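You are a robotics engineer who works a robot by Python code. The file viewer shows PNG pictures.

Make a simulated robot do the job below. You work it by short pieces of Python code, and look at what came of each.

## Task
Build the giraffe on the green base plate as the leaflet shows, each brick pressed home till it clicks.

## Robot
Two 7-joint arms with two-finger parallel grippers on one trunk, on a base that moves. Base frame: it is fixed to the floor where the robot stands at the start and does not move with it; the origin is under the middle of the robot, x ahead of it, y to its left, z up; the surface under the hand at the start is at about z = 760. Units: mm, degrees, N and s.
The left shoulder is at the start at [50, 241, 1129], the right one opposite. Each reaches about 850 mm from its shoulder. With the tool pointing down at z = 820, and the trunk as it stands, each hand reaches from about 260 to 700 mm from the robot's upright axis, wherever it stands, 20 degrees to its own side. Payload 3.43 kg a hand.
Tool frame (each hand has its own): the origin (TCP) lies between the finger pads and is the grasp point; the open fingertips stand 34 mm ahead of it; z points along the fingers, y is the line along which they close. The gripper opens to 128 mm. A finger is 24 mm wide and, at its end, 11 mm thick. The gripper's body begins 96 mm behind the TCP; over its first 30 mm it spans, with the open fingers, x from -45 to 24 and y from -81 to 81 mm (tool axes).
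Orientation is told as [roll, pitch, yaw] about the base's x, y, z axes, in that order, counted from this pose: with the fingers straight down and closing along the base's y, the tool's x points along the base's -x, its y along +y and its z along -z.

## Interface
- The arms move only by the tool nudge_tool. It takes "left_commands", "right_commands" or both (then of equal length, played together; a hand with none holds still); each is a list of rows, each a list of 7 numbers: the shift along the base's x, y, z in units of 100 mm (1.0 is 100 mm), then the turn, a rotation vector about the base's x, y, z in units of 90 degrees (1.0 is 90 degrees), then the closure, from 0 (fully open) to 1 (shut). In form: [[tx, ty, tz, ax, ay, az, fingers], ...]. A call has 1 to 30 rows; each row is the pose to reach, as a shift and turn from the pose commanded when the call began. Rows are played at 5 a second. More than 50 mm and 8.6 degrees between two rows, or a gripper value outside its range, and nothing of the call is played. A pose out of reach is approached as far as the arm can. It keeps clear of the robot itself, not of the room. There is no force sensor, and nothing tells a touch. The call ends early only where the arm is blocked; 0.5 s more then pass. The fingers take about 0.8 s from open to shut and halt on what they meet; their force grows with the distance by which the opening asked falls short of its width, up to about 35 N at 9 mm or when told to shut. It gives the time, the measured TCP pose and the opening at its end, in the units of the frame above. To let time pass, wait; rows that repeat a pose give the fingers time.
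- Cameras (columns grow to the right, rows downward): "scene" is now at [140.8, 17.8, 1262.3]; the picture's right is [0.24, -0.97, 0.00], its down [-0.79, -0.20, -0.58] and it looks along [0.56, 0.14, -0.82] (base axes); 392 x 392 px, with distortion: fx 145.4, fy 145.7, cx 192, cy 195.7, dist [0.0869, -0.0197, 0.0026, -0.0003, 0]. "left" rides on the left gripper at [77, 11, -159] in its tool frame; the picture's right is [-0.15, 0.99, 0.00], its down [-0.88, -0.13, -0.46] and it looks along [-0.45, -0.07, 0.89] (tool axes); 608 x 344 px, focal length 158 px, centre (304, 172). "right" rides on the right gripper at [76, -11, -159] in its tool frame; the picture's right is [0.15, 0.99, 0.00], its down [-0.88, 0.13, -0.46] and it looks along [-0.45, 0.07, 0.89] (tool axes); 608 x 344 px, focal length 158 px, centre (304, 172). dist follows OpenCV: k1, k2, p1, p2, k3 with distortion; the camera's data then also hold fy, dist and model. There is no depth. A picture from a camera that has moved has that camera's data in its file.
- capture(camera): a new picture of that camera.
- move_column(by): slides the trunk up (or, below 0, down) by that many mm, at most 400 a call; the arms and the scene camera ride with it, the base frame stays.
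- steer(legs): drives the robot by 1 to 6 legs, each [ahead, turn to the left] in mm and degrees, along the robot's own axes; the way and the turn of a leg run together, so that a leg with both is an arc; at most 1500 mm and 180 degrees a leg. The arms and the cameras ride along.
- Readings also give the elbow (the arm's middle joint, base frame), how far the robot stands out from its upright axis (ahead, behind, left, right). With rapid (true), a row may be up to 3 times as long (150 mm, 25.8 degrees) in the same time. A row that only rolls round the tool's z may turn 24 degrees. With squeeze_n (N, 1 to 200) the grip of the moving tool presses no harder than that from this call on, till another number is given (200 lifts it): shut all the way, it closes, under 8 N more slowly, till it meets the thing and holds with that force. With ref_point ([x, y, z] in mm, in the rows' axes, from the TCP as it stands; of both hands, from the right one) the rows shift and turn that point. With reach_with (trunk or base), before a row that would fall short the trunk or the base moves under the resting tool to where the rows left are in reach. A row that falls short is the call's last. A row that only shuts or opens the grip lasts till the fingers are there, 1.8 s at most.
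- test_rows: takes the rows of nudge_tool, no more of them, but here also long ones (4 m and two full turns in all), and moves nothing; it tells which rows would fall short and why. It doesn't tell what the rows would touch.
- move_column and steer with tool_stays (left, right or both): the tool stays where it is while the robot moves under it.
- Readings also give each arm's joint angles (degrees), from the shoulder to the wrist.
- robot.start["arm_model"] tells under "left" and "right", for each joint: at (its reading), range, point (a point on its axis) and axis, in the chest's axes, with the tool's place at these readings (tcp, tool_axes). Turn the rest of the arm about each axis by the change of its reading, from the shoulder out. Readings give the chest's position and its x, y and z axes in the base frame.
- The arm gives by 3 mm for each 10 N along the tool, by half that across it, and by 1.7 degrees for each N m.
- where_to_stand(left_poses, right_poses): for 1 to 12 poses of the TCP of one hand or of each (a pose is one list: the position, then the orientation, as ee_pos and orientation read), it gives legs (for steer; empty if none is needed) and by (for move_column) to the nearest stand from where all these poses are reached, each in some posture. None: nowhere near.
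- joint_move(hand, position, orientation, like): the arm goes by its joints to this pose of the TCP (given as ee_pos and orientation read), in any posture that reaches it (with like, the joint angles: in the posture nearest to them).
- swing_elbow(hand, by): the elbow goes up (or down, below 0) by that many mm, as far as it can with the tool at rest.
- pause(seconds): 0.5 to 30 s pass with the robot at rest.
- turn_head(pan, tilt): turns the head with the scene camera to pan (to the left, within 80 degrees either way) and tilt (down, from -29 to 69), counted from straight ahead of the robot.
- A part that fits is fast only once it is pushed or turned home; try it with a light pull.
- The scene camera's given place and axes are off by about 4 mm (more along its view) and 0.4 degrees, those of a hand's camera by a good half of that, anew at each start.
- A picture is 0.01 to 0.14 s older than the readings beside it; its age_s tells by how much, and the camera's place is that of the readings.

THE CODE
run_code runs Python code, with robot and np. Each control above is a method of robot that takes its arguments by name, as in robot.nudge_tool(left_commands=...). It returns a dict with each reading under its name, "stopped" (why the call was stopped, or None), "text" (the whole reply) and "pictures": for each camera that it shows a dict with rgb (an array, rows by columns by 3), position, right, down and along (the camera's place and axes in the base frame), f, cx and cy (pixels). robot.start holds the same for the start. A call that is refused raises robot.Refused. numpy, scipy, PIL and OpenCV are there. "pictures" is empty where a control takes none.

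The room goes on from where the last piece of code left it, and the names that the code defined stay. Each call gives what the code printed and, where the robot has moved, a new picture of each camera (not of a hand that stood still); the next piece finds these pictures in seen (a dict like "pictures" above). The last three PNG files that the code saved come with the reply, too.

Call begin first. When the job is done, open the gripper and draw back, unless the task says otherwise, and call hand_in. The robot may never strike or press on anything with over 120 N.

Request:
begin()

```text
The code runs in /workdir/runs/start0.
time: 0.0
left_ee_pos: [305.3, 150.6, 586.6]
left_orientation: [-6.4, -45.4, -9.0]
left_grip_width: 128.1
left_joint angles: [-37.2, 7.4, -12.9, 107.9, 2.0, -24.4, 0.8]
left_elbow: [-120.5, 275.0, 870.9]
right_ee_pos: [433.8, -69.8, 1003.4]
right_orientation: [-0.1, 0.0, 0.0]
right_grip_width: 127.9
right_joint angles: [91.4, 22.1, -71.6, 96.7, -86.3, 108.6, -104.5]
right_elbow: [344.9, -338.5, 1142.7]
trunk travel left (down, up): [-300.0, 101.0]
robot x, y, heading: [-3.2, 0.7, 0.0]
stands out: [480.0, 280.0, 331.0, 405.0]
chest position: [1.1, 0.9, 1128.8]
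chest axes: [[1.0, 0.0, 0.0], [0.0, 1.0, 0.0], [0.0, 0.0, 1.0]]
head pan, tilt: [14.1, 54.8]
at 0 s; pictures: scene, right, left
```

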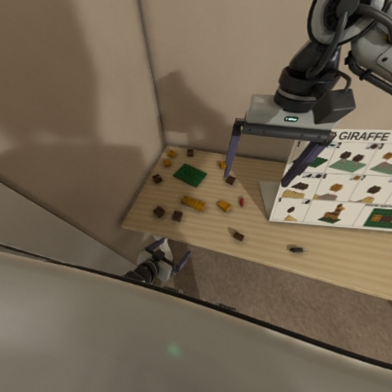

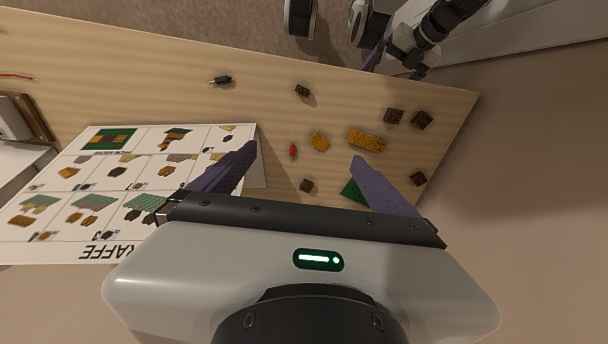

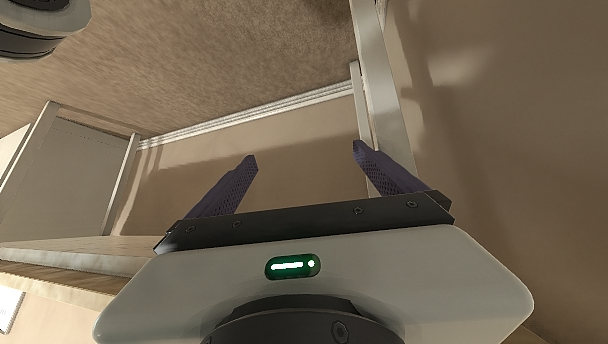

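```python
from PIL import Image
import cv2, json
s=robot.start
for k,v in s.items():
    if k not in('pictures','text'): print(k,v)
for c,p in s['pictures'].items():
    print(c,{k:(v if k!='rgb' else v.shape) for k,v in p.items()})
def save(img,name,scale=3,box=None):
    if box: img=img[box[1]:box[3],box[0]:box[2]]
    Image.fromarray(cv2.resize(np.ascontiguousarray(img),None,fx=scale,fy=scale,interpolation=cv2.INTER_CUBIC)).save(name)
save(s['pictures']['scene']['rgb'],'a.png',4,(110,100,392,300))
save(s['pictures']['right']['rgb'],'b.png',3,(0,60,500,280))
```

```text
stopped None
time 0.0
left_ee_pos [305.3, 150.6, 586.6]
left_orientation [-6.4, -45.4, -9.0]
left_grip_width 128.1
left_joint angles [-37.2, 7.4, -12.9, 107.9, 2.0, -24.4, 0.8]
left_elbow [-120.5, 275.0, 870.9]
right_ee_pos [433.8, -69.8, 1003.4]
right_orientation [-0.1, 0.0, 0.0]
right_grip_width 127.9
right_joint angles [91.4, 22.1, -71.6, 96.7, -86.3, 108.6, -104.5]
right_elbow [344.9, -338.5, 1142.7]
trunk travel left (down, up) [-300.0, 101.0]
robot x, y, heading [-3.2, 0.7, 0.0]
stands out [480.0, 280.0, 331.0, 405.0]
chest position [1.1, 0.9, 1128.8]
chest axes [[1.0, 0.0, 0.0], [0.0, 1.0, 0.0], [0.0, 0.0, 1.0]]
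head pan, tilt [14.1, 54.8]
arm_model {'left': {'at': [-37.19, 7.45, -12.94, 107.91, 1.99, -24.44, 0.79], 'range': [[-66.0, 170.0], [-23.0, 147.0], [-147.0, 147.0], [2.0, 144.0], [-164.0, 164.0], [-115.0, 115.0], [-172.0, 172.0]], 'point': [[50.0, 176.7, 0.0], [50.0, 241.1, 0.0], [-5.7, 253.2, -73.5], [-120.6, 276.9, -257.1], [-40.3, 253.9, -308.5], [144.6, 202.7, -377.8], [182.1, 190.6, -416.2]], 'axis': [[0.0, -1.0, 0.0], [0.7966, 0.0, -0.6045], [0.5994, -0.1296, 0.7899], [-0.2547, -0.9664, 0.0347], [-0.9064, 0.2511, 0.3397], [-0.2429, -0.9677, 0.0674], [-0.6822, 0.2198, 0.6974]], 'slides': [False, False, False, False, False, False, False], 'tcp': [305.5, 150.8, -542.4], 'tool_axes': [[-0.693, 0.1101, -0.7125], [0.2334, 0.9693, -0.0772], [0.6822, -0.2198, -0.6974]]}, 'right': {'at': [91.42, 22.07, -71.6, 96.72, -86.34, 108.63, -104.53], 'range': [[-66.0, 170.0], [-23.0, 147.0], [-147.0, 147.0], [2.0, 144.0], [-164.0, 164.0], [-115.0, 115.0], [-172.0, 172.0]], 'point': [[50.0, -176.8, 0.0], [50.0, -241.2, 0.0], [136.2, -276.1, 2.1], [344.2, -340.0, 13.6], [386.2, -257.4, 45.5], [434.7, -70.3, 110.6], [434.7, -70.3, 55.6]], 'axis': [[0.0, -1.0, 0.0], [0.0247, 0.0, -0.9997], [0.9264, -0.3757, 0.0229], [-0.142, -0.2925, 0.9457], [0.2378, 0.9173, 0.3195], [-0.968, 0.251, -0.0003], [0.0003, -0.0001, -1.0]], 'slides': [False, False, False, False, False, False, False], 'tcp': [434.8, -70.3, -125.4], 'tool_axes': [[-1.0, 0.0002, -0.0003], [0.0002, 1.0, -0.0001], [0.0003, -0.0001, -1.0]]}}
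scene {'position': array([ 140.8,   17.8, 1262.3]), 'right': array([ 0.243, -0.97 ,  0.   ]), 'down': array([-0.7927, -0.1986, -0.5763]), 'along': array([ 0.559 ,  0.1401, -0.8172]), 'f': 145.4, 'cx': 192.0, 'cy': 195.7, 'fy': 145.7, 'dist': array([ 0.0869, -0.0197,  0.0026, -0.0003,  0.    ]), 'model': 'radial', 'age_s': 0.028, 'rgb': (392, 392, 3)}
right {'position': array([ 357.7,  -81.1, 1162.3]), 'right': array([-1.465e-01,  9.893e-01, -7.000e-04]), 'down': array([0.8804, 0.1308, 0.4557]), 'along': array([ 0.4508,  0.0662, -0.8901]), 'f': 158.2, 'cx': 304.0, 'cy': 172.0, 'age_s': 0.025, 'rgb': (344, 608, 3)}
left {'position': array([146.8, 206.5, 642.3]), 'right': array([0.3321, 0.9429, 0.0279]), 'down': array([ 0.27  , -0.1233,  0.955 ]), 'along': array([ 0.9038, -0.3096, -0.2955]), 'f': 158.2, 'cx': 304.0, 'cy': 172.0, 'age_s': 0.043, 'rgb': (344, 608, 3)}
at 0 s; pictures: a.png, b.png
```

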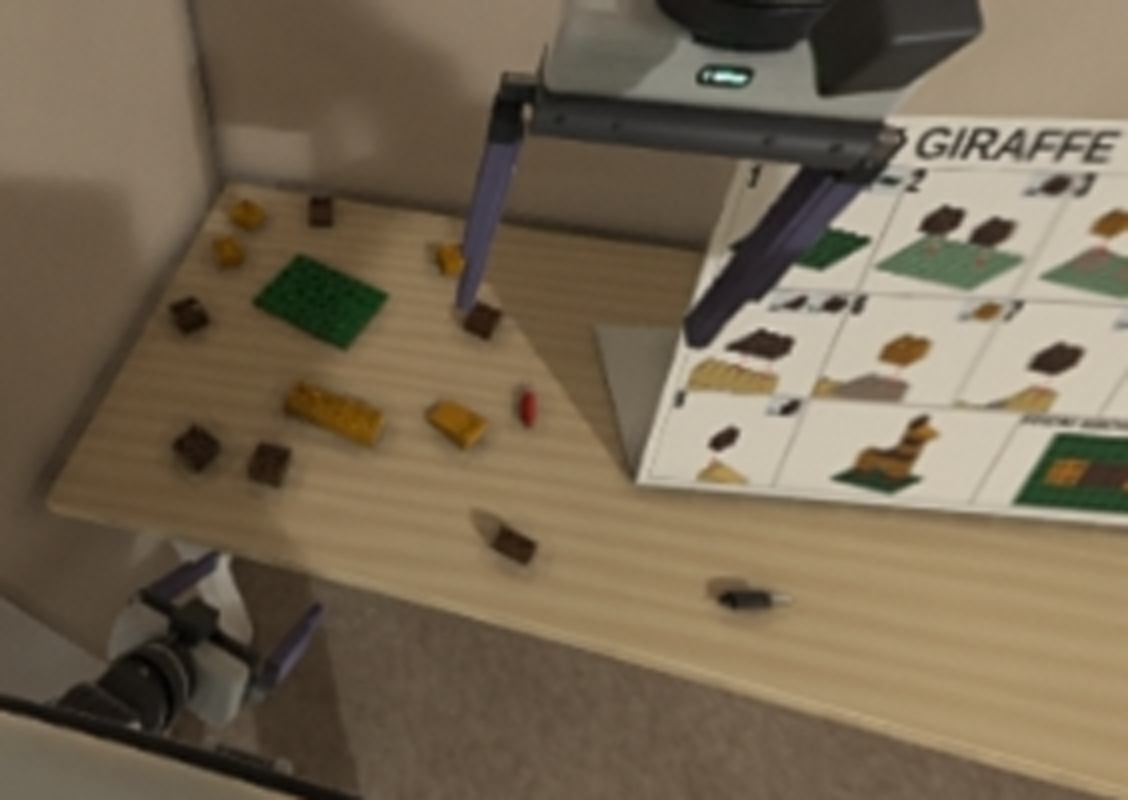

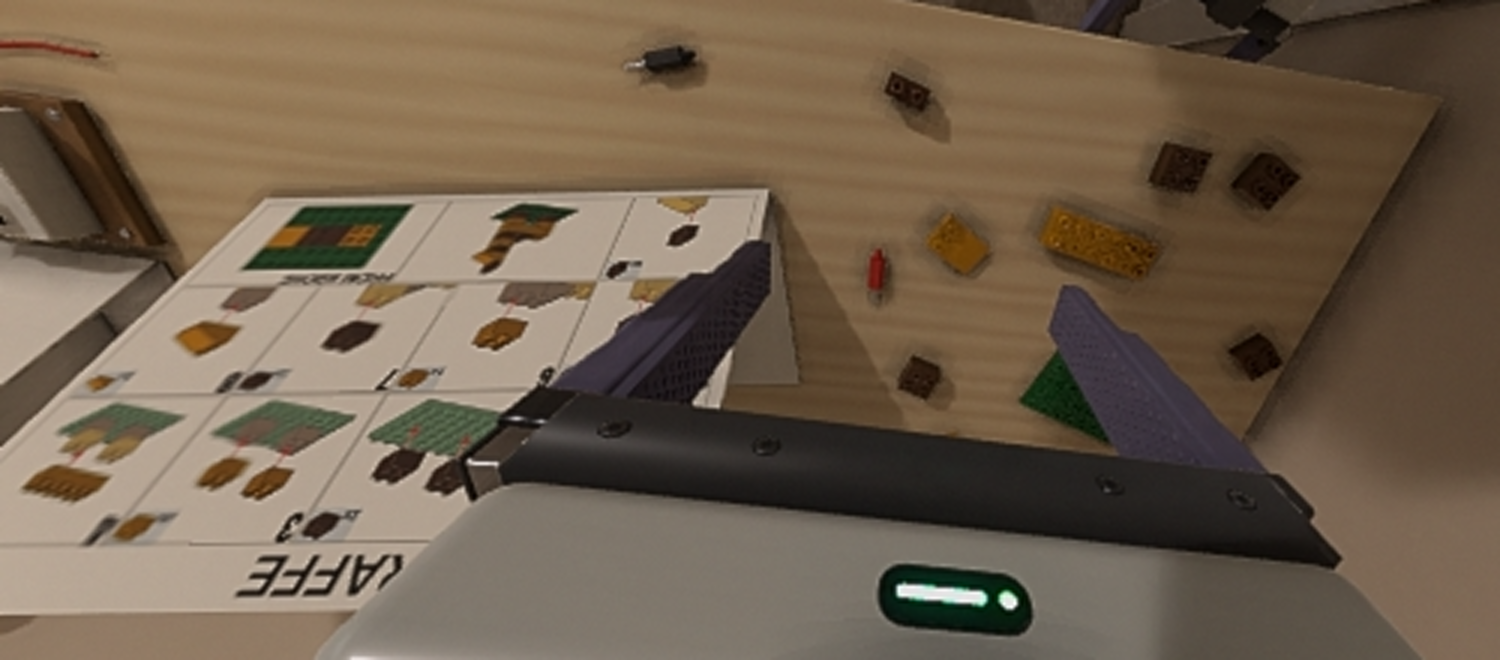

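```python
from scipy.spatial.transform import Rotation as Rot
def ray(p,u,v):
    if 'dist' in p:
        K=np.array([[p['f'],0,p['cx']],[0,p.get('fy',p['f']),p['cy']],[0,0,1]])
        x,y=cv2.undistortPoints(np.array([[[u,v]]],float),K,np.array(p['dist']))[0,0]
    else:
        x=(u-p['cx'])/p['f'];y=(v-p['cy'])/p['f']
    d=np.array(p['along'])+x*np.array(p['right'])+y*np.array(p['down'])
    return np.array(p['position'],float),d/np.linalg.norm(d)
def onz(p,u,v,z=760):
    o,d=ray(p,u,v); return o+d*(z-o[2])/d[2]
def proj(p,X):
    X=np.atleast_2d(np.array(X,float))-p['position']
    z=X@p['along']; x=X@p['right']/z; y=X@p['down']/z
    if 'dist' in p:
        k1,k2,p1,p2,k3=p['dist']; r2=x*x+y*y; f=1+k1*r2+k2*r2*r2+k3*r2**3
        x,y=x*f+2*p1*x*y+p2*(r2+2*x*x), y*f+p1*(r2+2*y*y)+2*p2*x*y
    return np.stack([p['cx']+p['f']*x,p['cy']+p.get('fy',p['f'])*y],1)
def tri(obs):
    A=np.zeros((3,3));b=np.zeros(3)
    for p,u,v in obs:
        o,d=ray(p,u,v);M=np.eye(3)-np.outer(d,d);A+=M;b+=M@o
    X=np.linalg.solve(A,b)
    return X,[np.round(proj(p,X)[0]-[u,v],1) for p,u,v in obs]
np.set_printoptions(precision=2,suppress=True,linewidth=150)
S=s['pictures']['scene'];R=s['pictures']['right']
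def sc(u,v): return (S,110+u/4-.4,100+v/4-.4)
def rc(u,v): return (R,u/3-.33,60+v/3-.33)
for n,a,b in [('desk corner',(48,505),(1441,97)),('leaflet bl',(637,484),(769,190)),('small',(514,543),(907,90)),('plate corner',(345,350),(1020,400)),('long',(335,412),(1101,240)),('stand',(595,325),(800,383))]:
    print(n,tri([sc(*a),rc(*b)]))
for n,a in [('back corner',(228,184)),('back edge',(700,247)),('front edge',(1128,795)),('plate',(300,256)),('plate',(254,301)),('plate',(388,296)),('plate',(345,350)),('leaf',(1128,522))]:
    print(n,onz(*sc(*a)))
print('leaf top', tri([sc(1115,130),rc(240,595)]))
```

```text
desk corner (array([298.82, 328.47, 744.46]), [array([-0.1, -0.1]), array([-0.1, -0.1])])
leaflet bl (array([ 441.03, -190.35,  768.67]), [array([-1.4, -0.6]), array([-1.9, -1. ])])
small (array([354.65, -88.46, 773.54]), [array([-0.7, -0.5]), array([-1. , -0.8])])
plate corner (array([769.19, 153.68, 489.14]), [array([-0.8, -3. ]), array([-1.6, -4. ])])
long (array([440.89,  87.45, 778.27]), [array([0., 0.]), array([0.1, 0. ])])
stand (array([ 608.07, -151.94,  789.52]), [array([-0.4, -0.3]), array([-0.6, -0.5])])
back corner [777.5  321.48 760.  ]
back edge [ 794.06 -284.93  760.  ]
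front edge [ 292.56 -491.27  760.  ]
plate [665.13 187.23 760.  ]
plate [578.74 218.9  760.  ]
plate [624.87  68.01 760.  ]
plate [533.46  98.7  760.  ]
leaf [ 513.09 -583.22  760.  ]
leaf top (array([ 649.77, -405.75, 1004.33]), [array([-2.6,  2.2]), array([-5.2,  4. ])])
at 0 s; pictures: none, as the robot has not moved
```

```python
R0=np.diag([-1.,1,-1])
def Rm(o): return Rot.from_euler('xyz',o,degrees=True).as_matrix()@R0
def Eu(M): return Rot.from_matrix(M@R0.T).as_euler('xyz',degrees=True)
last=dict(robot.start)
grip={'left':0.,'right':0.}
def upd(r):
    global last
    last={**last,**r}
    if r.get('stopped'): print('STOPPED',r['stopped'])
    return r
def pose(h): return np.array(last[h+'_ee_pos'],float),Rm(last[h+'_orientation'])
def mkrows(dp,rv,g,step=40,astep=7.5,hold=0,g0=None):
    n=int(max(1,np.ceil(np.linalg.norm(dp)/step),np.ceil(np.degrees(np.linalg.norm(rv))/astep)))
    rows=[list(dp*(i/n)/100)+list(np.degrees(rv)*(i/n)/90)+[g] for i in range(1,n+1)]
    rows+= [rows[-1]]*hold
    return [[float(x) for x in r] for r in rows]
def delta(h,p,o):
    p0,M0=pose(h)
    dp=np.zeros(3) if p is None else np.array(p,float)-p0
    if o is None: rv=np.zeros(3)
    else:
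        M=np.array(o) if np.shape(o)==(3,3) else Rm(o)
        rv=Rot.from_matrix(M@M0.T).as_rotvec()
    return dp,rv
def st(h): 
    print(h,last[h+'_ee_pos'],last[h+'_orientation'],'w',last[h+'_grip_width'],'q',last[h+'_joint angles'],'elb',last[h+'_elbow'],'t',last['time'])
def goto(h,p=None,o=None,g=None,step=40,astep=7.5,hold=0,quiet=False,**kw):
    if g is not None: grip[h]=g
    dp,rv=delta(h,p,o)
    rows=mkrows(dp,rv,grip[h],step,astep,hold)
    assert len(rows)<=30,len(rows)
    r=upd(robot.nudge_tool(**{h+'_commands':rows},**kw))
    if not quiet: st(h)
    return r
def test(h,p=None,o=None):
    dp,rv=delta(h,p,o)
    r=robot.test_rows(**{h+'_commands':mkrows(dp,rv,grip[h])})
    print(r['text'])
def cap(c):
    r=robot.capture(camera=c); return r['pictures'][c]
print(onz(*rc(268,197)))
test('right',[400,-330,980],[0,-50,0])
```

```text
[ 511.07 -598.68  760.  ]
right hand would fall short: row 6, 7 (row 6: joint 4 at its end (1 is at the shoulder); short by 28.0 mm and 6.0 degrees; the last pose is in reach with the trunk moved by -150.0 mm; with reach_with the robot looks for a place from which the rows are in reach)
at 0 s; pictures: scene
```

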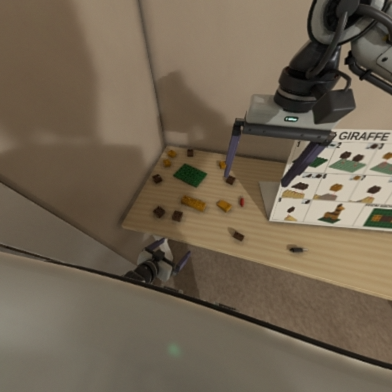

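```python
test('right',[490,-350,980],[0,-35,10])
r=goto('right',[490,-350,980],[0,-35,10])
p=cap('right'); save(p['rgb'][::-1,::-1],'a.png',3)
```

```text
every row is in reach
right [490.9, -352.1, 981.2] [0.1, -35.0, 10.0] w 127.9 q [82.1, 81.9, -73.2, 120.4, -103.6, 67.5, -149.2] elb [112.4, -544.8, 1126.7] t 2.1
at 2 s; pictures: scene, right, a.png
```

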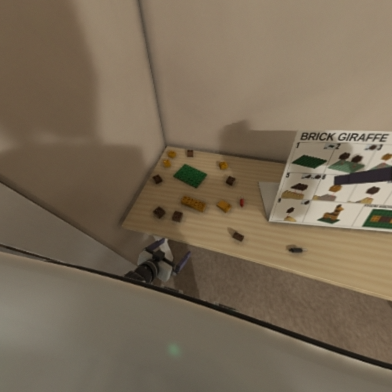

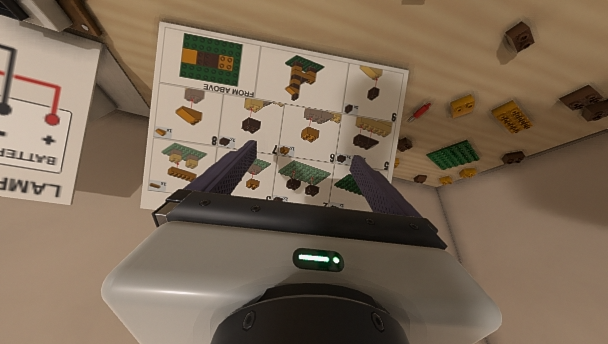

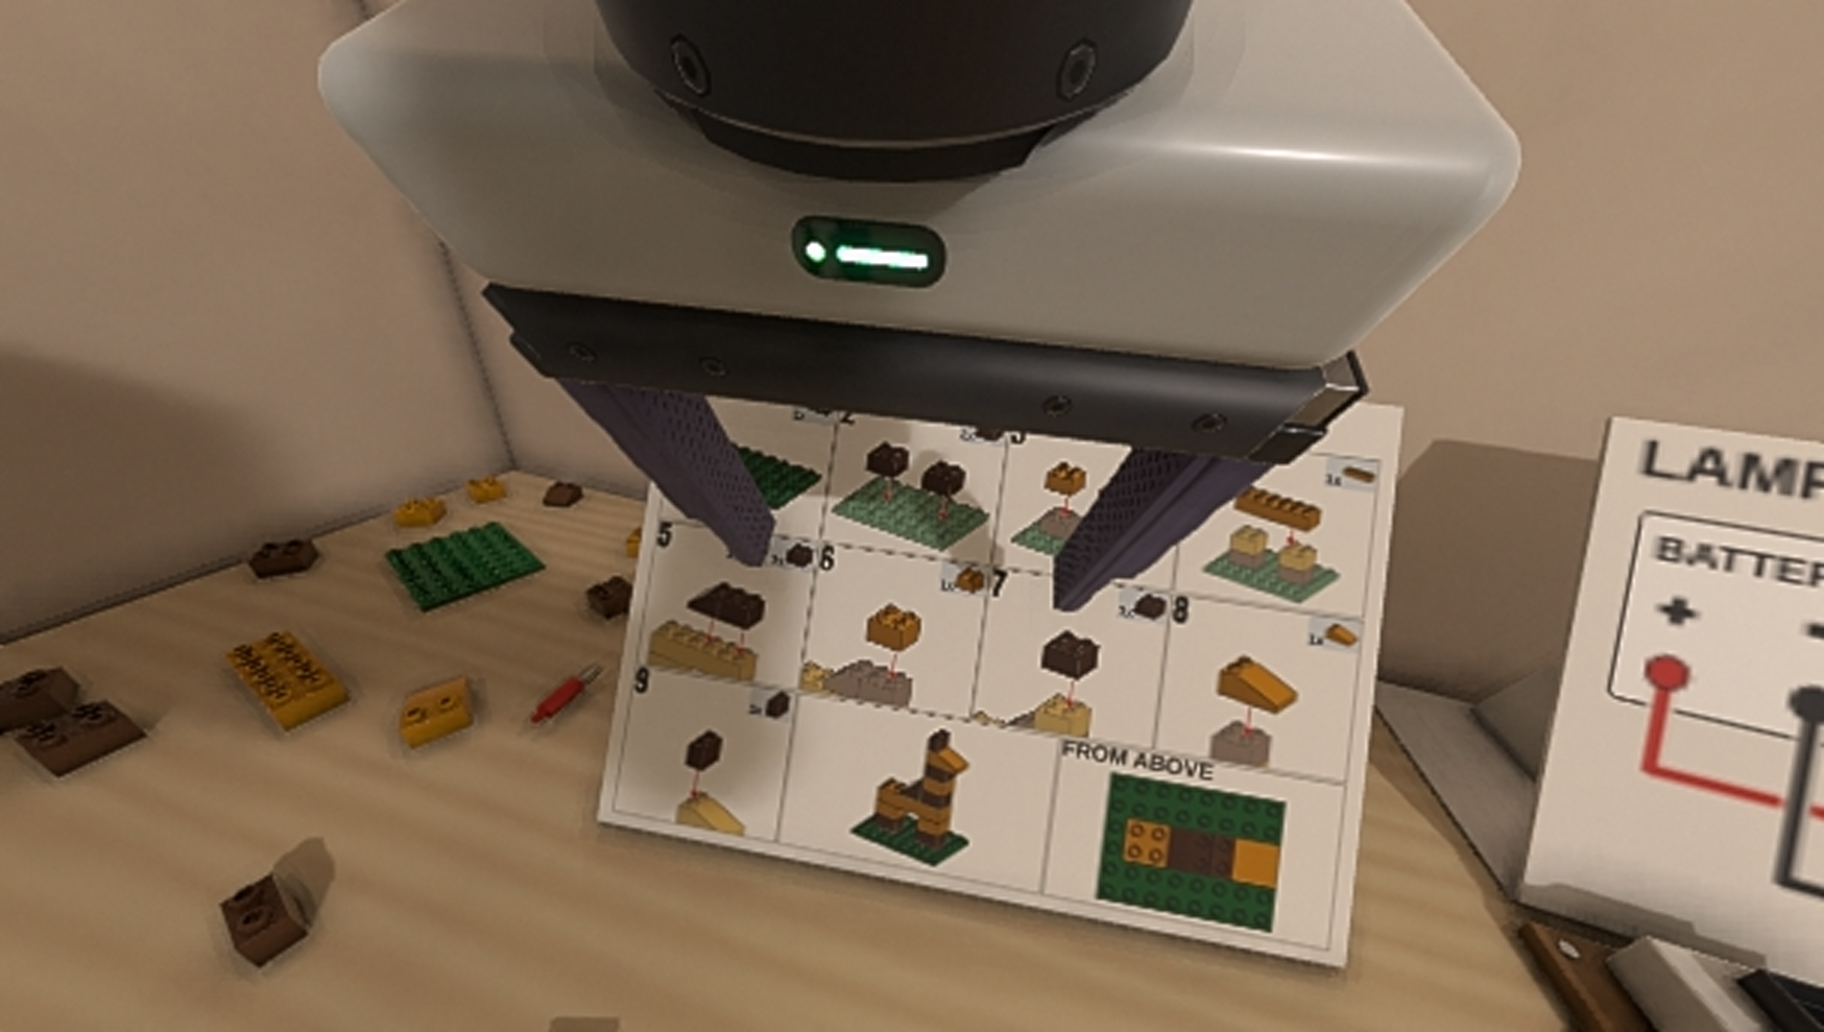

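```python
P1=p
def fl(p,U,V,sc_=3): return (p,607-((U+.5)/sc_-.5),343-((V+.5)/sc_-.5))
print(tri([fl(P1,598,823),rc(769,190)]))
print(tri([fl(P1,1345,967),rc(268,197)]))
print(tri([fl(P1,1112,773),rc(392,272)]))
print(tri([fl(P1,1272,932),rc(305,207)]))
print(tri([fl(P1,1359,475),rc(0,520)]))
print(tri([fl(P1,1278,508),rc(68,483)]))
print(tri([fl(P1,1065,479),rc(268,483)]))
print(tri([fl(P1,893,628),rc(500,333)]))
print(tri([fl(P1,1070,655),rc(351,336)]))
print(tri([fl(P1,1253,683),rc(207,337)]))
print(tri([fl(P1,703,749),rc(683,235)]))
S2=seen['scene']; save(S2['rgb'],'a.png',6,(240,110,392,240))
```

```text
(array([ 447.43, -189.37,  757.33]), [array([ 1.1, -1.3]), array([-0.2,  0.9])])
(array([ 513.61, -598.89,  762.76]), [array([ 0.5, -2.6]), array([-1. ,  1.2])])
(array([ 546.1 , -472.68,  808.12]), [array([ 1.3, -2.9]), array([-1.6,  1.9])])
(array([ 514.54, -562.95,  769.68]), [array([ 0.5, -2.1]), array([-0.8,  1. ])])
(array([ 644.86, -561.18,  978.16]), [array([ 3.5, -3.4]), array([-8.3,  3.2])])
(array([ 619.51, -522.08,  964.89]), [array([ 0.8, -1. ]), array([-2.1,  0.9])])
(array([ 602.43, -409.93,  965.34]), [array([ 0.5, -0.9]), array([-1.5,  0.9])])
(array([ 540.6 , -334.3 ,  880.47]), [array([ 0.7, -1.3]), array([-0.8,  1.1])])
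(array([ 556.52, -432.48,  881.6 ]), [array([ 0.6, -1.2]), array([-1.1,  0.9])])
(array([ 570.61, -526.69,  883.07]), [array([ 0.8, -1.4]), array([-1.6,  1. ])])
(array([ 481.36, -241.92,  805.  ]), [array([ 1.3, -1.8]), array([-0.4,  1.3])])
at 2 s; pictures: a.png
```

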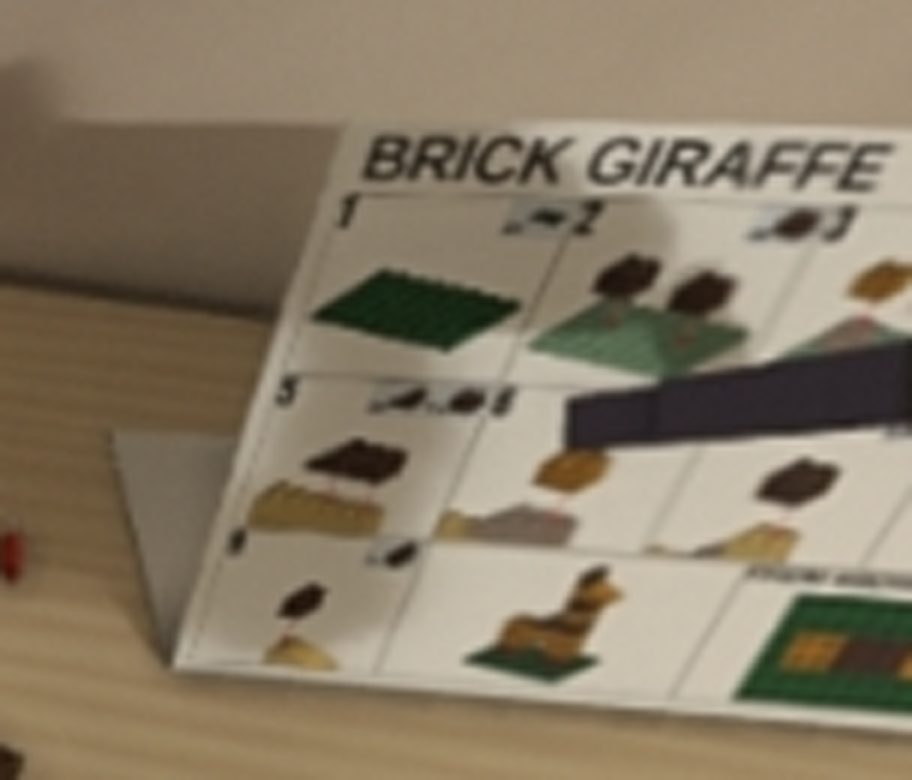

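```python
LO=np.array([447,-189,760.]);LU=np.array([0.16,-0.987,0]);LV=np.array([0.4935,0.08,0.866]);LN=np.cross(LU,LV)
def rect(p,O,U,V,a0,a1,b0,b1,k=4):
    a,b=np.meshgrid(np.arange(a0,a1,1/k),np.arange(b1,b0,-1/k))
    X=O+a[...,None]*U+b[...,None]*V
    uv=proj(p,X.reshape(-1,3)).reshape(a.shape+(2,)).astype(np.float32)
    z=(X-p['position'])@p['along']; uv[z<=0]=-10
    return cv2.remap(np.ascontiguousarray(p['rgb']),uv[...,0],uv[...,1],cv2.INTER_CUBIC)
goto('right',[450,-300,980],[0,0,0],g=1)
test('right',[450,-300,920],[0,0,-80])
test('right',[450,-300,920],[0,0,100])
```

```text
right [449.5, -297.1, 978.0] [-0.1, 0.0, 0.1] w 0.3 q [89.2, 57.4, -73.9, 102.8, -87.0, 105.2, -134.3] elb [230.4, -490.7, 1134.8] t 4.0
every row is in reach
right hand would fall short: row 6, 7, 8, 9, 10, 11, 12, 13, 14 (row 6: joint 7 at its end (1 is at the shoulder); short by 3.0 mm and 5.0 degrees; another posture of the arm reaches the last pose; with reach_with the robot looks for a place from which the rows are in reach)
at 4 s; pictures: scene, right
```

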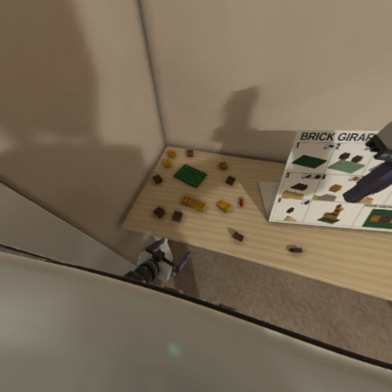

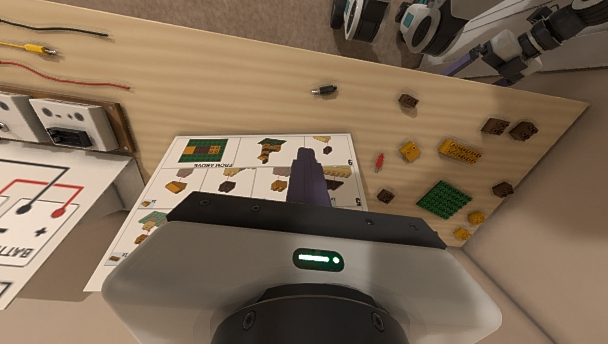

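```python
goto('right',[455,-330,930],[0,0,-80])
p=cap('right'); L1=p
Image.fromarray(rect(p,LO,LU,LV,-10,260,-10,300,4)).save('a.png')
```

```text
right [457.4, -330.3, 930.4] [0.1, 0.0, -80.3] w 0.3 q [84.6, 61.4, -76.8, 101.3, -90.9, 98.7, -60.2] elb [215.2, -505.5, 1120.6] t 6.6
at 7 s; pictures: scene, right, a.png
```

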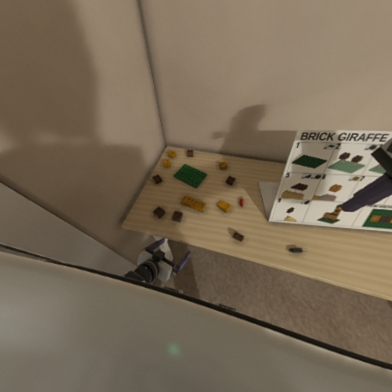

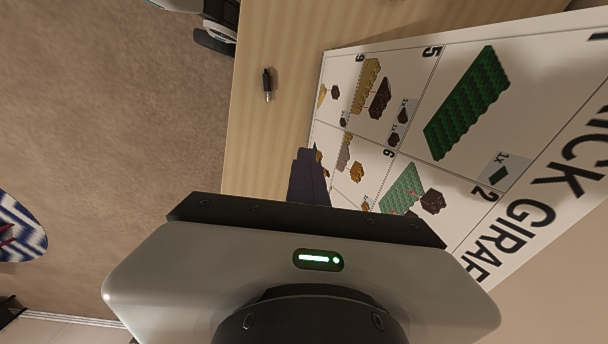

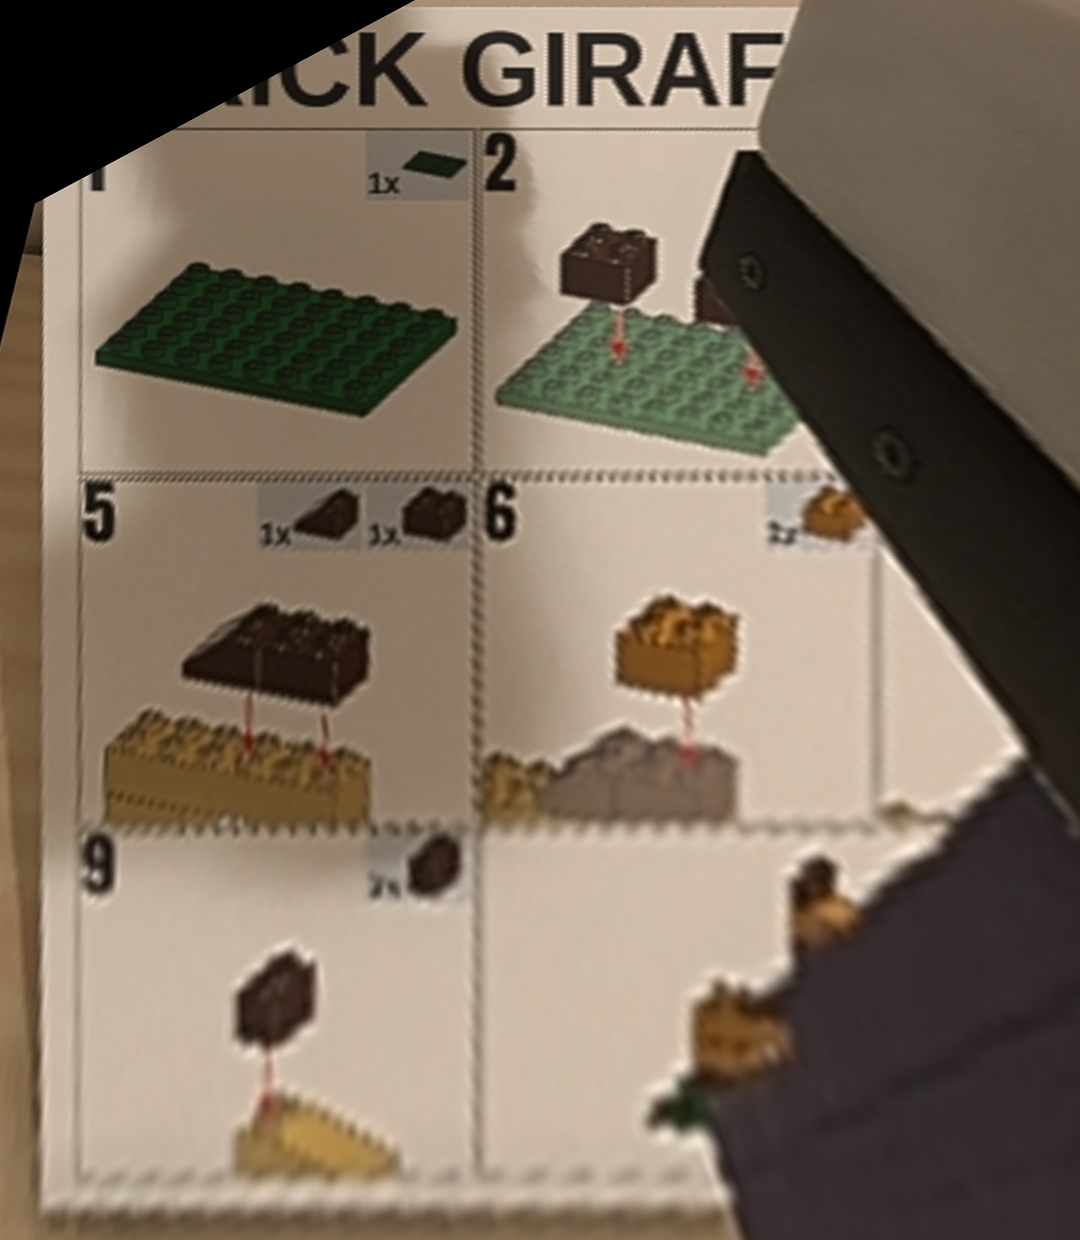

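```python
b=np.array([455,-330,930.])
Ls=[]
for i,d in enumerate([100,200,300]):
    goto('right',b+LU*d,[0,0,-80])
    p=cap('right'); Ls.append(p)
    Image.fromarray(rect(p,LO,LU,LV,d-10,d+150,-5,280,4)).save('abc'[i]+'.png')
```

```text
right [472.9, -430.6, 930.5] [0.1, 0.3, -80.0] w 0.3 q [83.7, 67.2, -75.7, 88.9, -92.5, 98.4, -78.7] elb [189.1, -517.5, 1123.3] t 7.7
right [484.9, -527.1, 927.6] [-0.1, -0.2, -79.8] w 0.3 q [84.1, 67.5, -75.0, 71.0, -95.5, 98.2, -97.5] elb [189.8, -522.3, 1124.7] t 8.8
right [500.3, -624.5, 934.0] [0.0, 0.2, -79.8] w 0.3 q [89.2, 57.0, -75.5, 34.7, -101.5, 97.6, -123.3] elb [233.9, -489.0, 1132.6] t 9.8
at 10 s; pictures: scene, right, a.png, b.png, c.png
```

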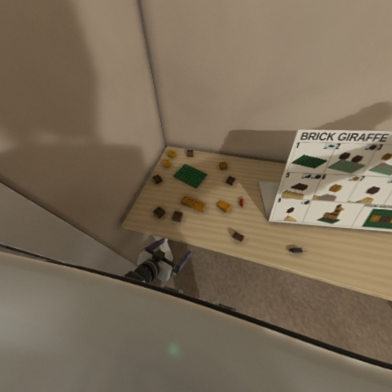

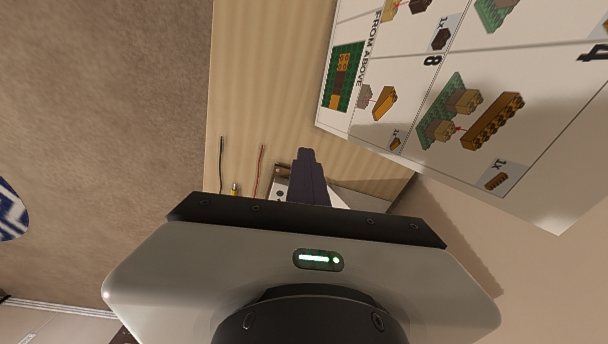

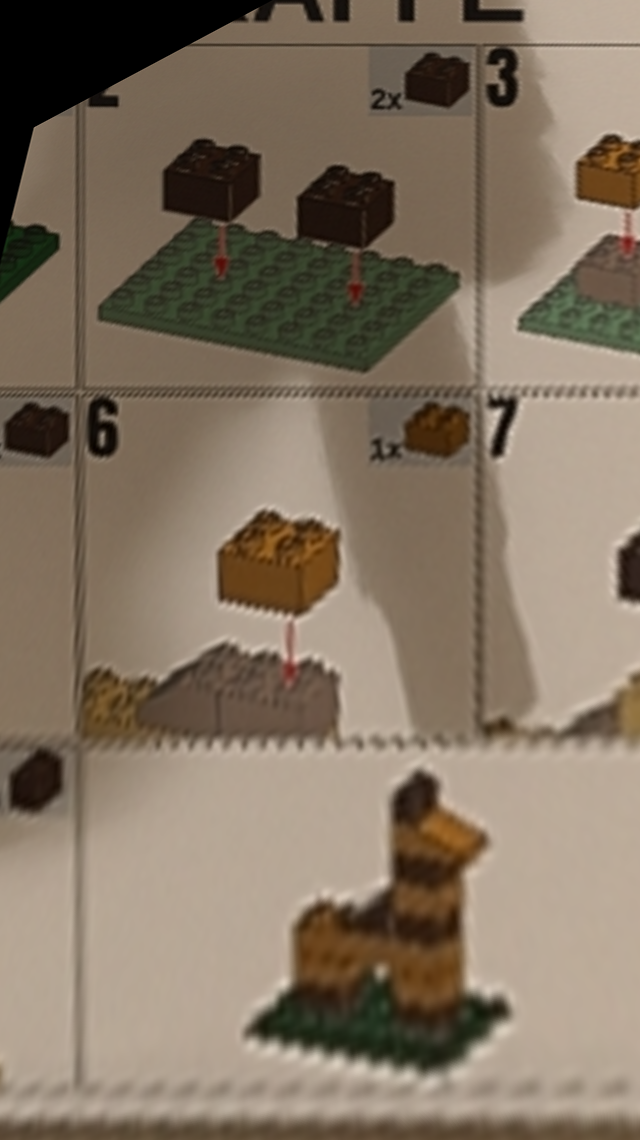

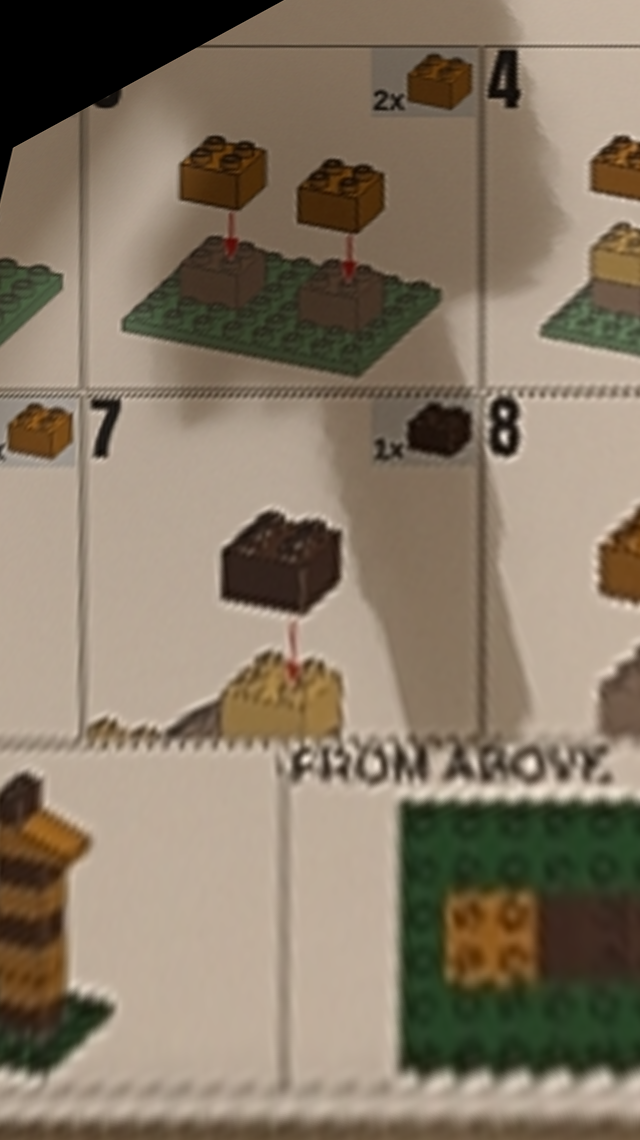

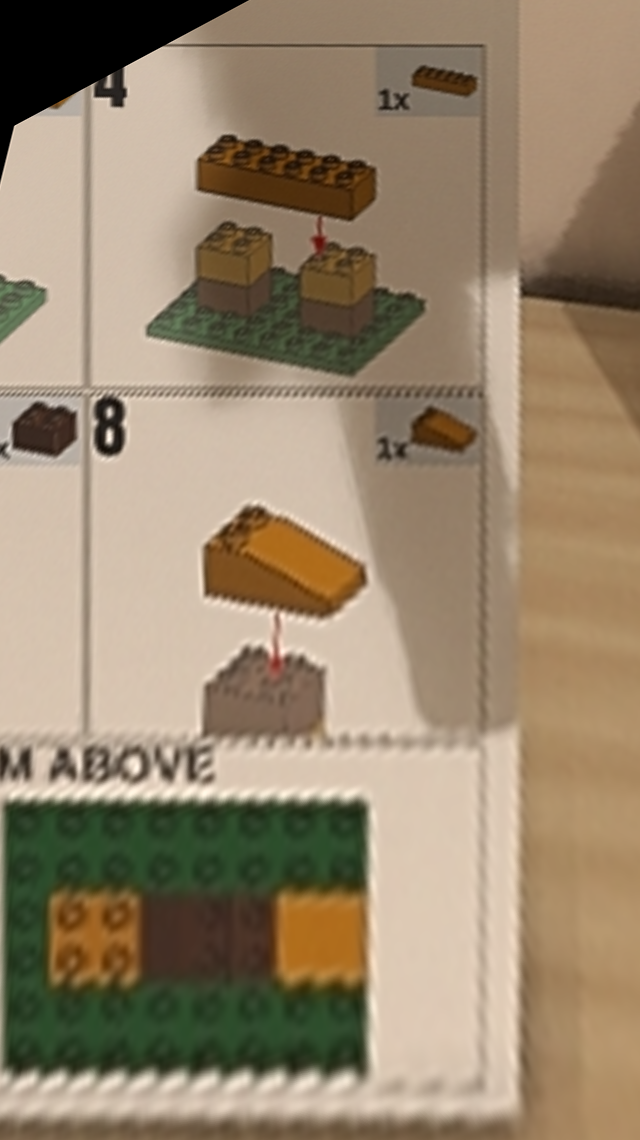

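```python
goto('right',[420,-300,980],[0,0,-40])
goto('right',[420,20,960],[0,0,0],g=0)
p=cap('right'); V1=p
Z=np.zeros(3);EX,EY,EZ=np.eye(3)
def top(p,x0,x1,y0,y1,z=770,k=3):
    # picture: up = +x, left = +y
    return rect(p,np.array([0,0,z]),-EY,EX,-y1,-y0,x0,x1,k)
Image.fromarray(top(p,280,800,-150,380,772,2)).save('a.png')
```

```text
right [420.3, -299.2, 979.7] [0.1, -0.7, -40.2] w 0.3 q [90.6, 61.6, -74.8, 110.2, -84.8, 104.5, -90.6] elb [215.5, -504.8, 1137.2] t 12.1
right [418.4, 21.0, 957.8] [-0.2, 0.4, 0.1] w 128.0 q [92.4, 8.8, -81.2, 90.5, -87.1, 99.4, -98.0] elb [357.7, -266.2, 1143.6] t 14.1
at 14 s; pictures: scene, right, a.png
```

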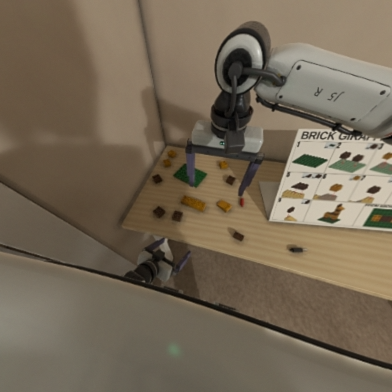

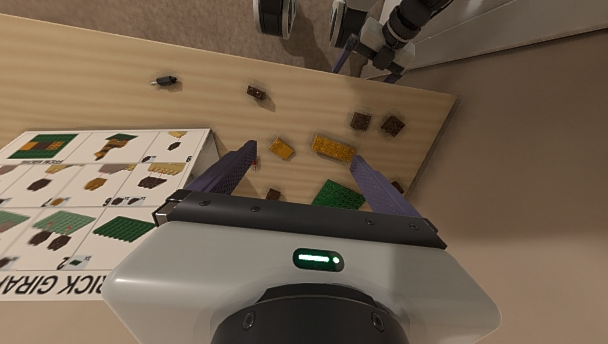

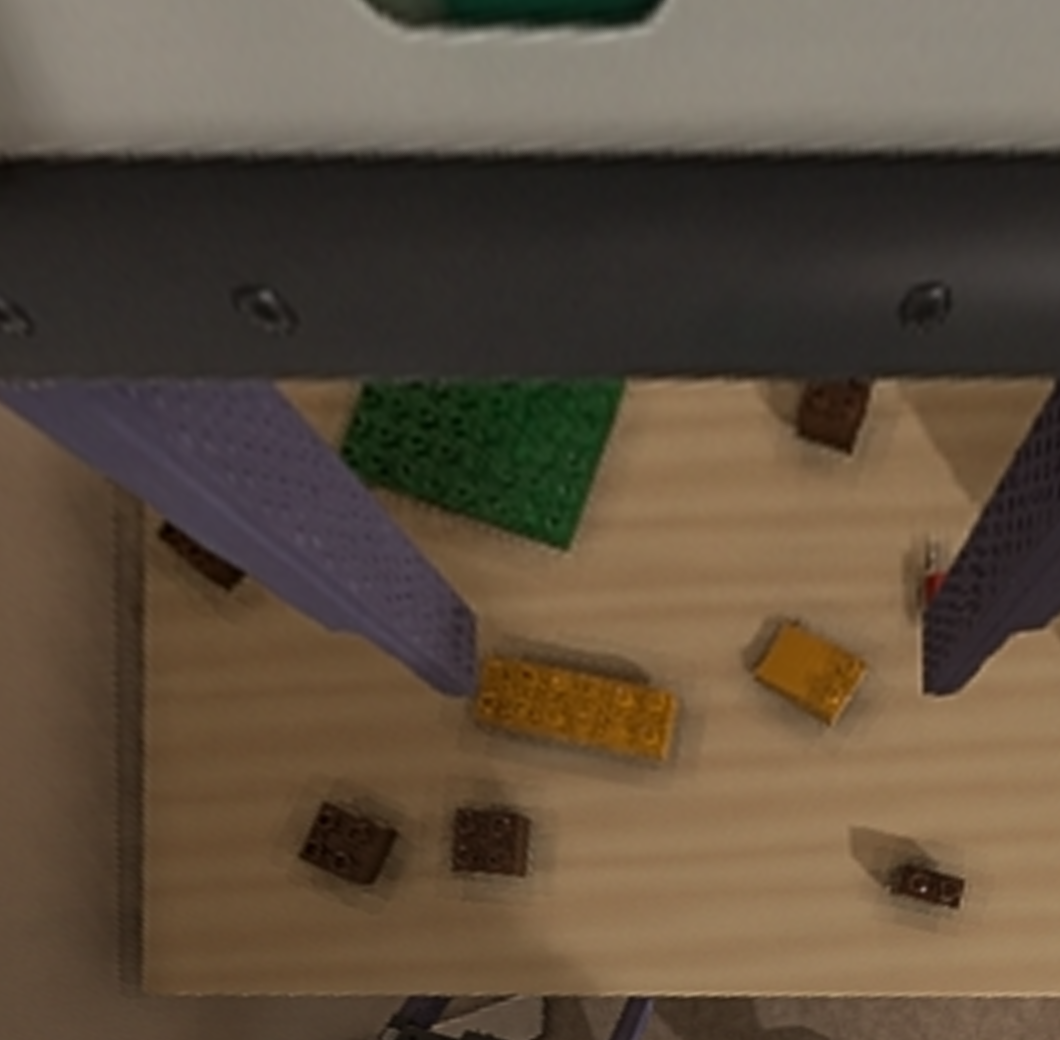

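```python
save(V1['rgb'],'a.png',4,(230,0,608,130))
r=upd(robot.turn_head(pan=70,tilt=45)); H1=cap('scene'); save(H1['rgb'],'b.png',3)
print(robot.where_to_stand(right_poses=[[600,143,800,0,0,-110],[600,143,1000,0,0,-110],[715,270,800,0,0,-90],[740,195,800,0,0,-90],[380,205,800,0,0,-90],[355,-85,800,0,0,-90]])['text'])
print(robot.where_to_stand(left_poses=[[600,143,800,0,0,70],[600,143,1000,0,0,70],[715,270,800,0,0,90],[740,195,800,0,0,90],[380,205,800,0,0,90],[355,-85,800,0,0,90]])['text'])
```

```text
legs: [[75.0, 0.0], [0.0, 90.0]]
by: 100.0
legs: [[75.0, 0.0], [0.0, -60.0]]
by: 100.0
at 16 s; pictures: scene, a.png, b.png
```

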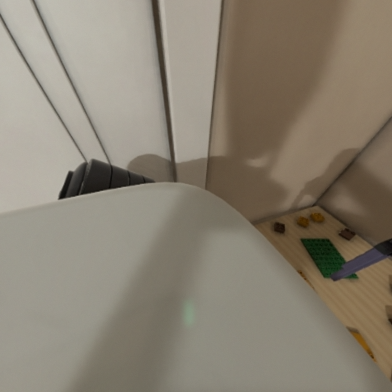

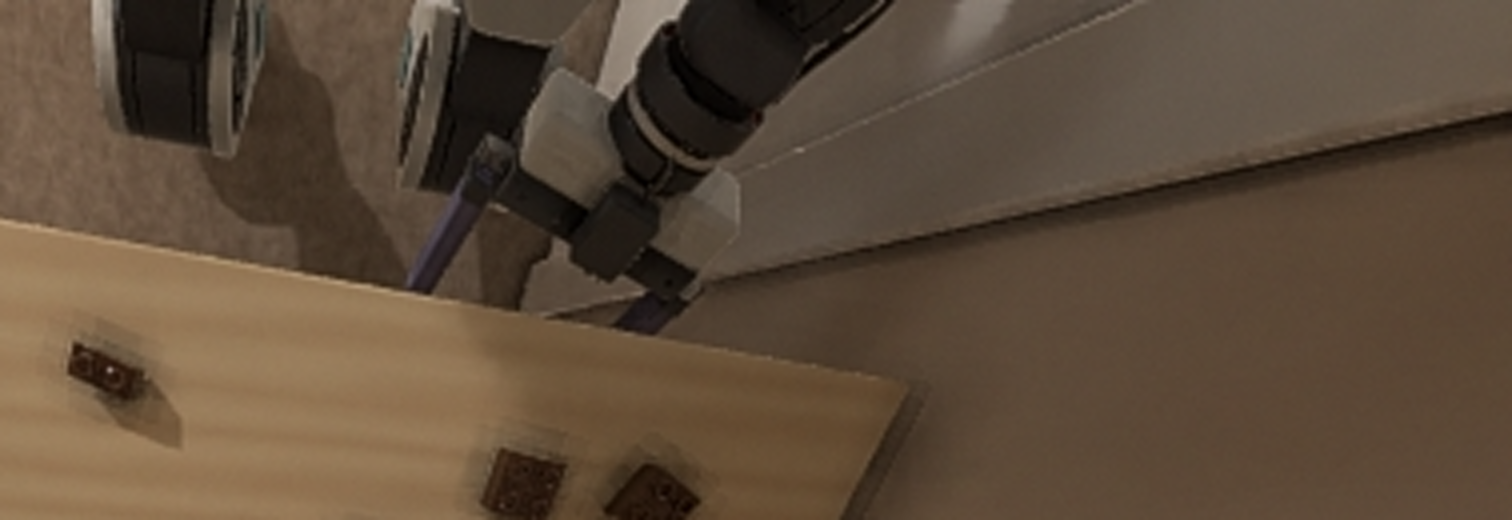

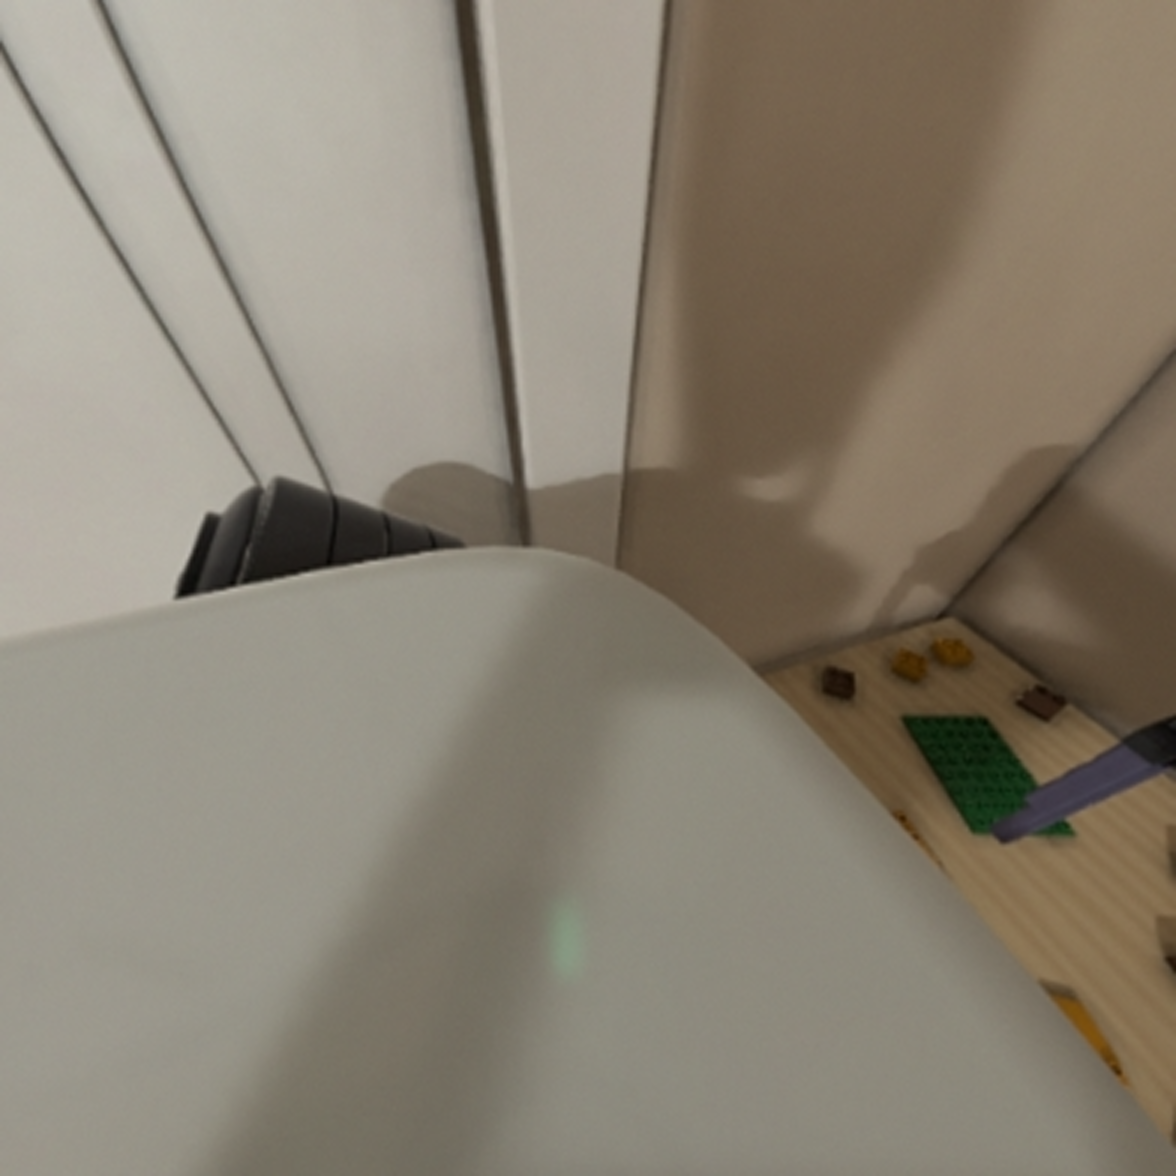

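```python
r=upd(robot.turn_head(pan=15,tilt=50))
test('right',[400,-60,960],[0,25,-70])
goto('right',[400,-60,960],[0,10,-80])
B1=cap('right'); save(B1['rgb'],'a.png',3)
print(last['stands out'],last['chest position'],last['left_elbow'])
```

```text
every row is in reach
right [400.0, -62.6, 960.6] [0.0, 10.2, -79.9] w 128.0 q [89.0, 31.3, -77.1, 108.5, -82.9, 92.5, -22.1] elb [324.8, -385.2, 1128.1] t 19.9
[487.0, 280.0, 331.0, 448.0] [-0.2, 0.1, 1128.6] [-118.8, 275.1, 873.0]
at 20 s; pictures: scene, right, a.png
```

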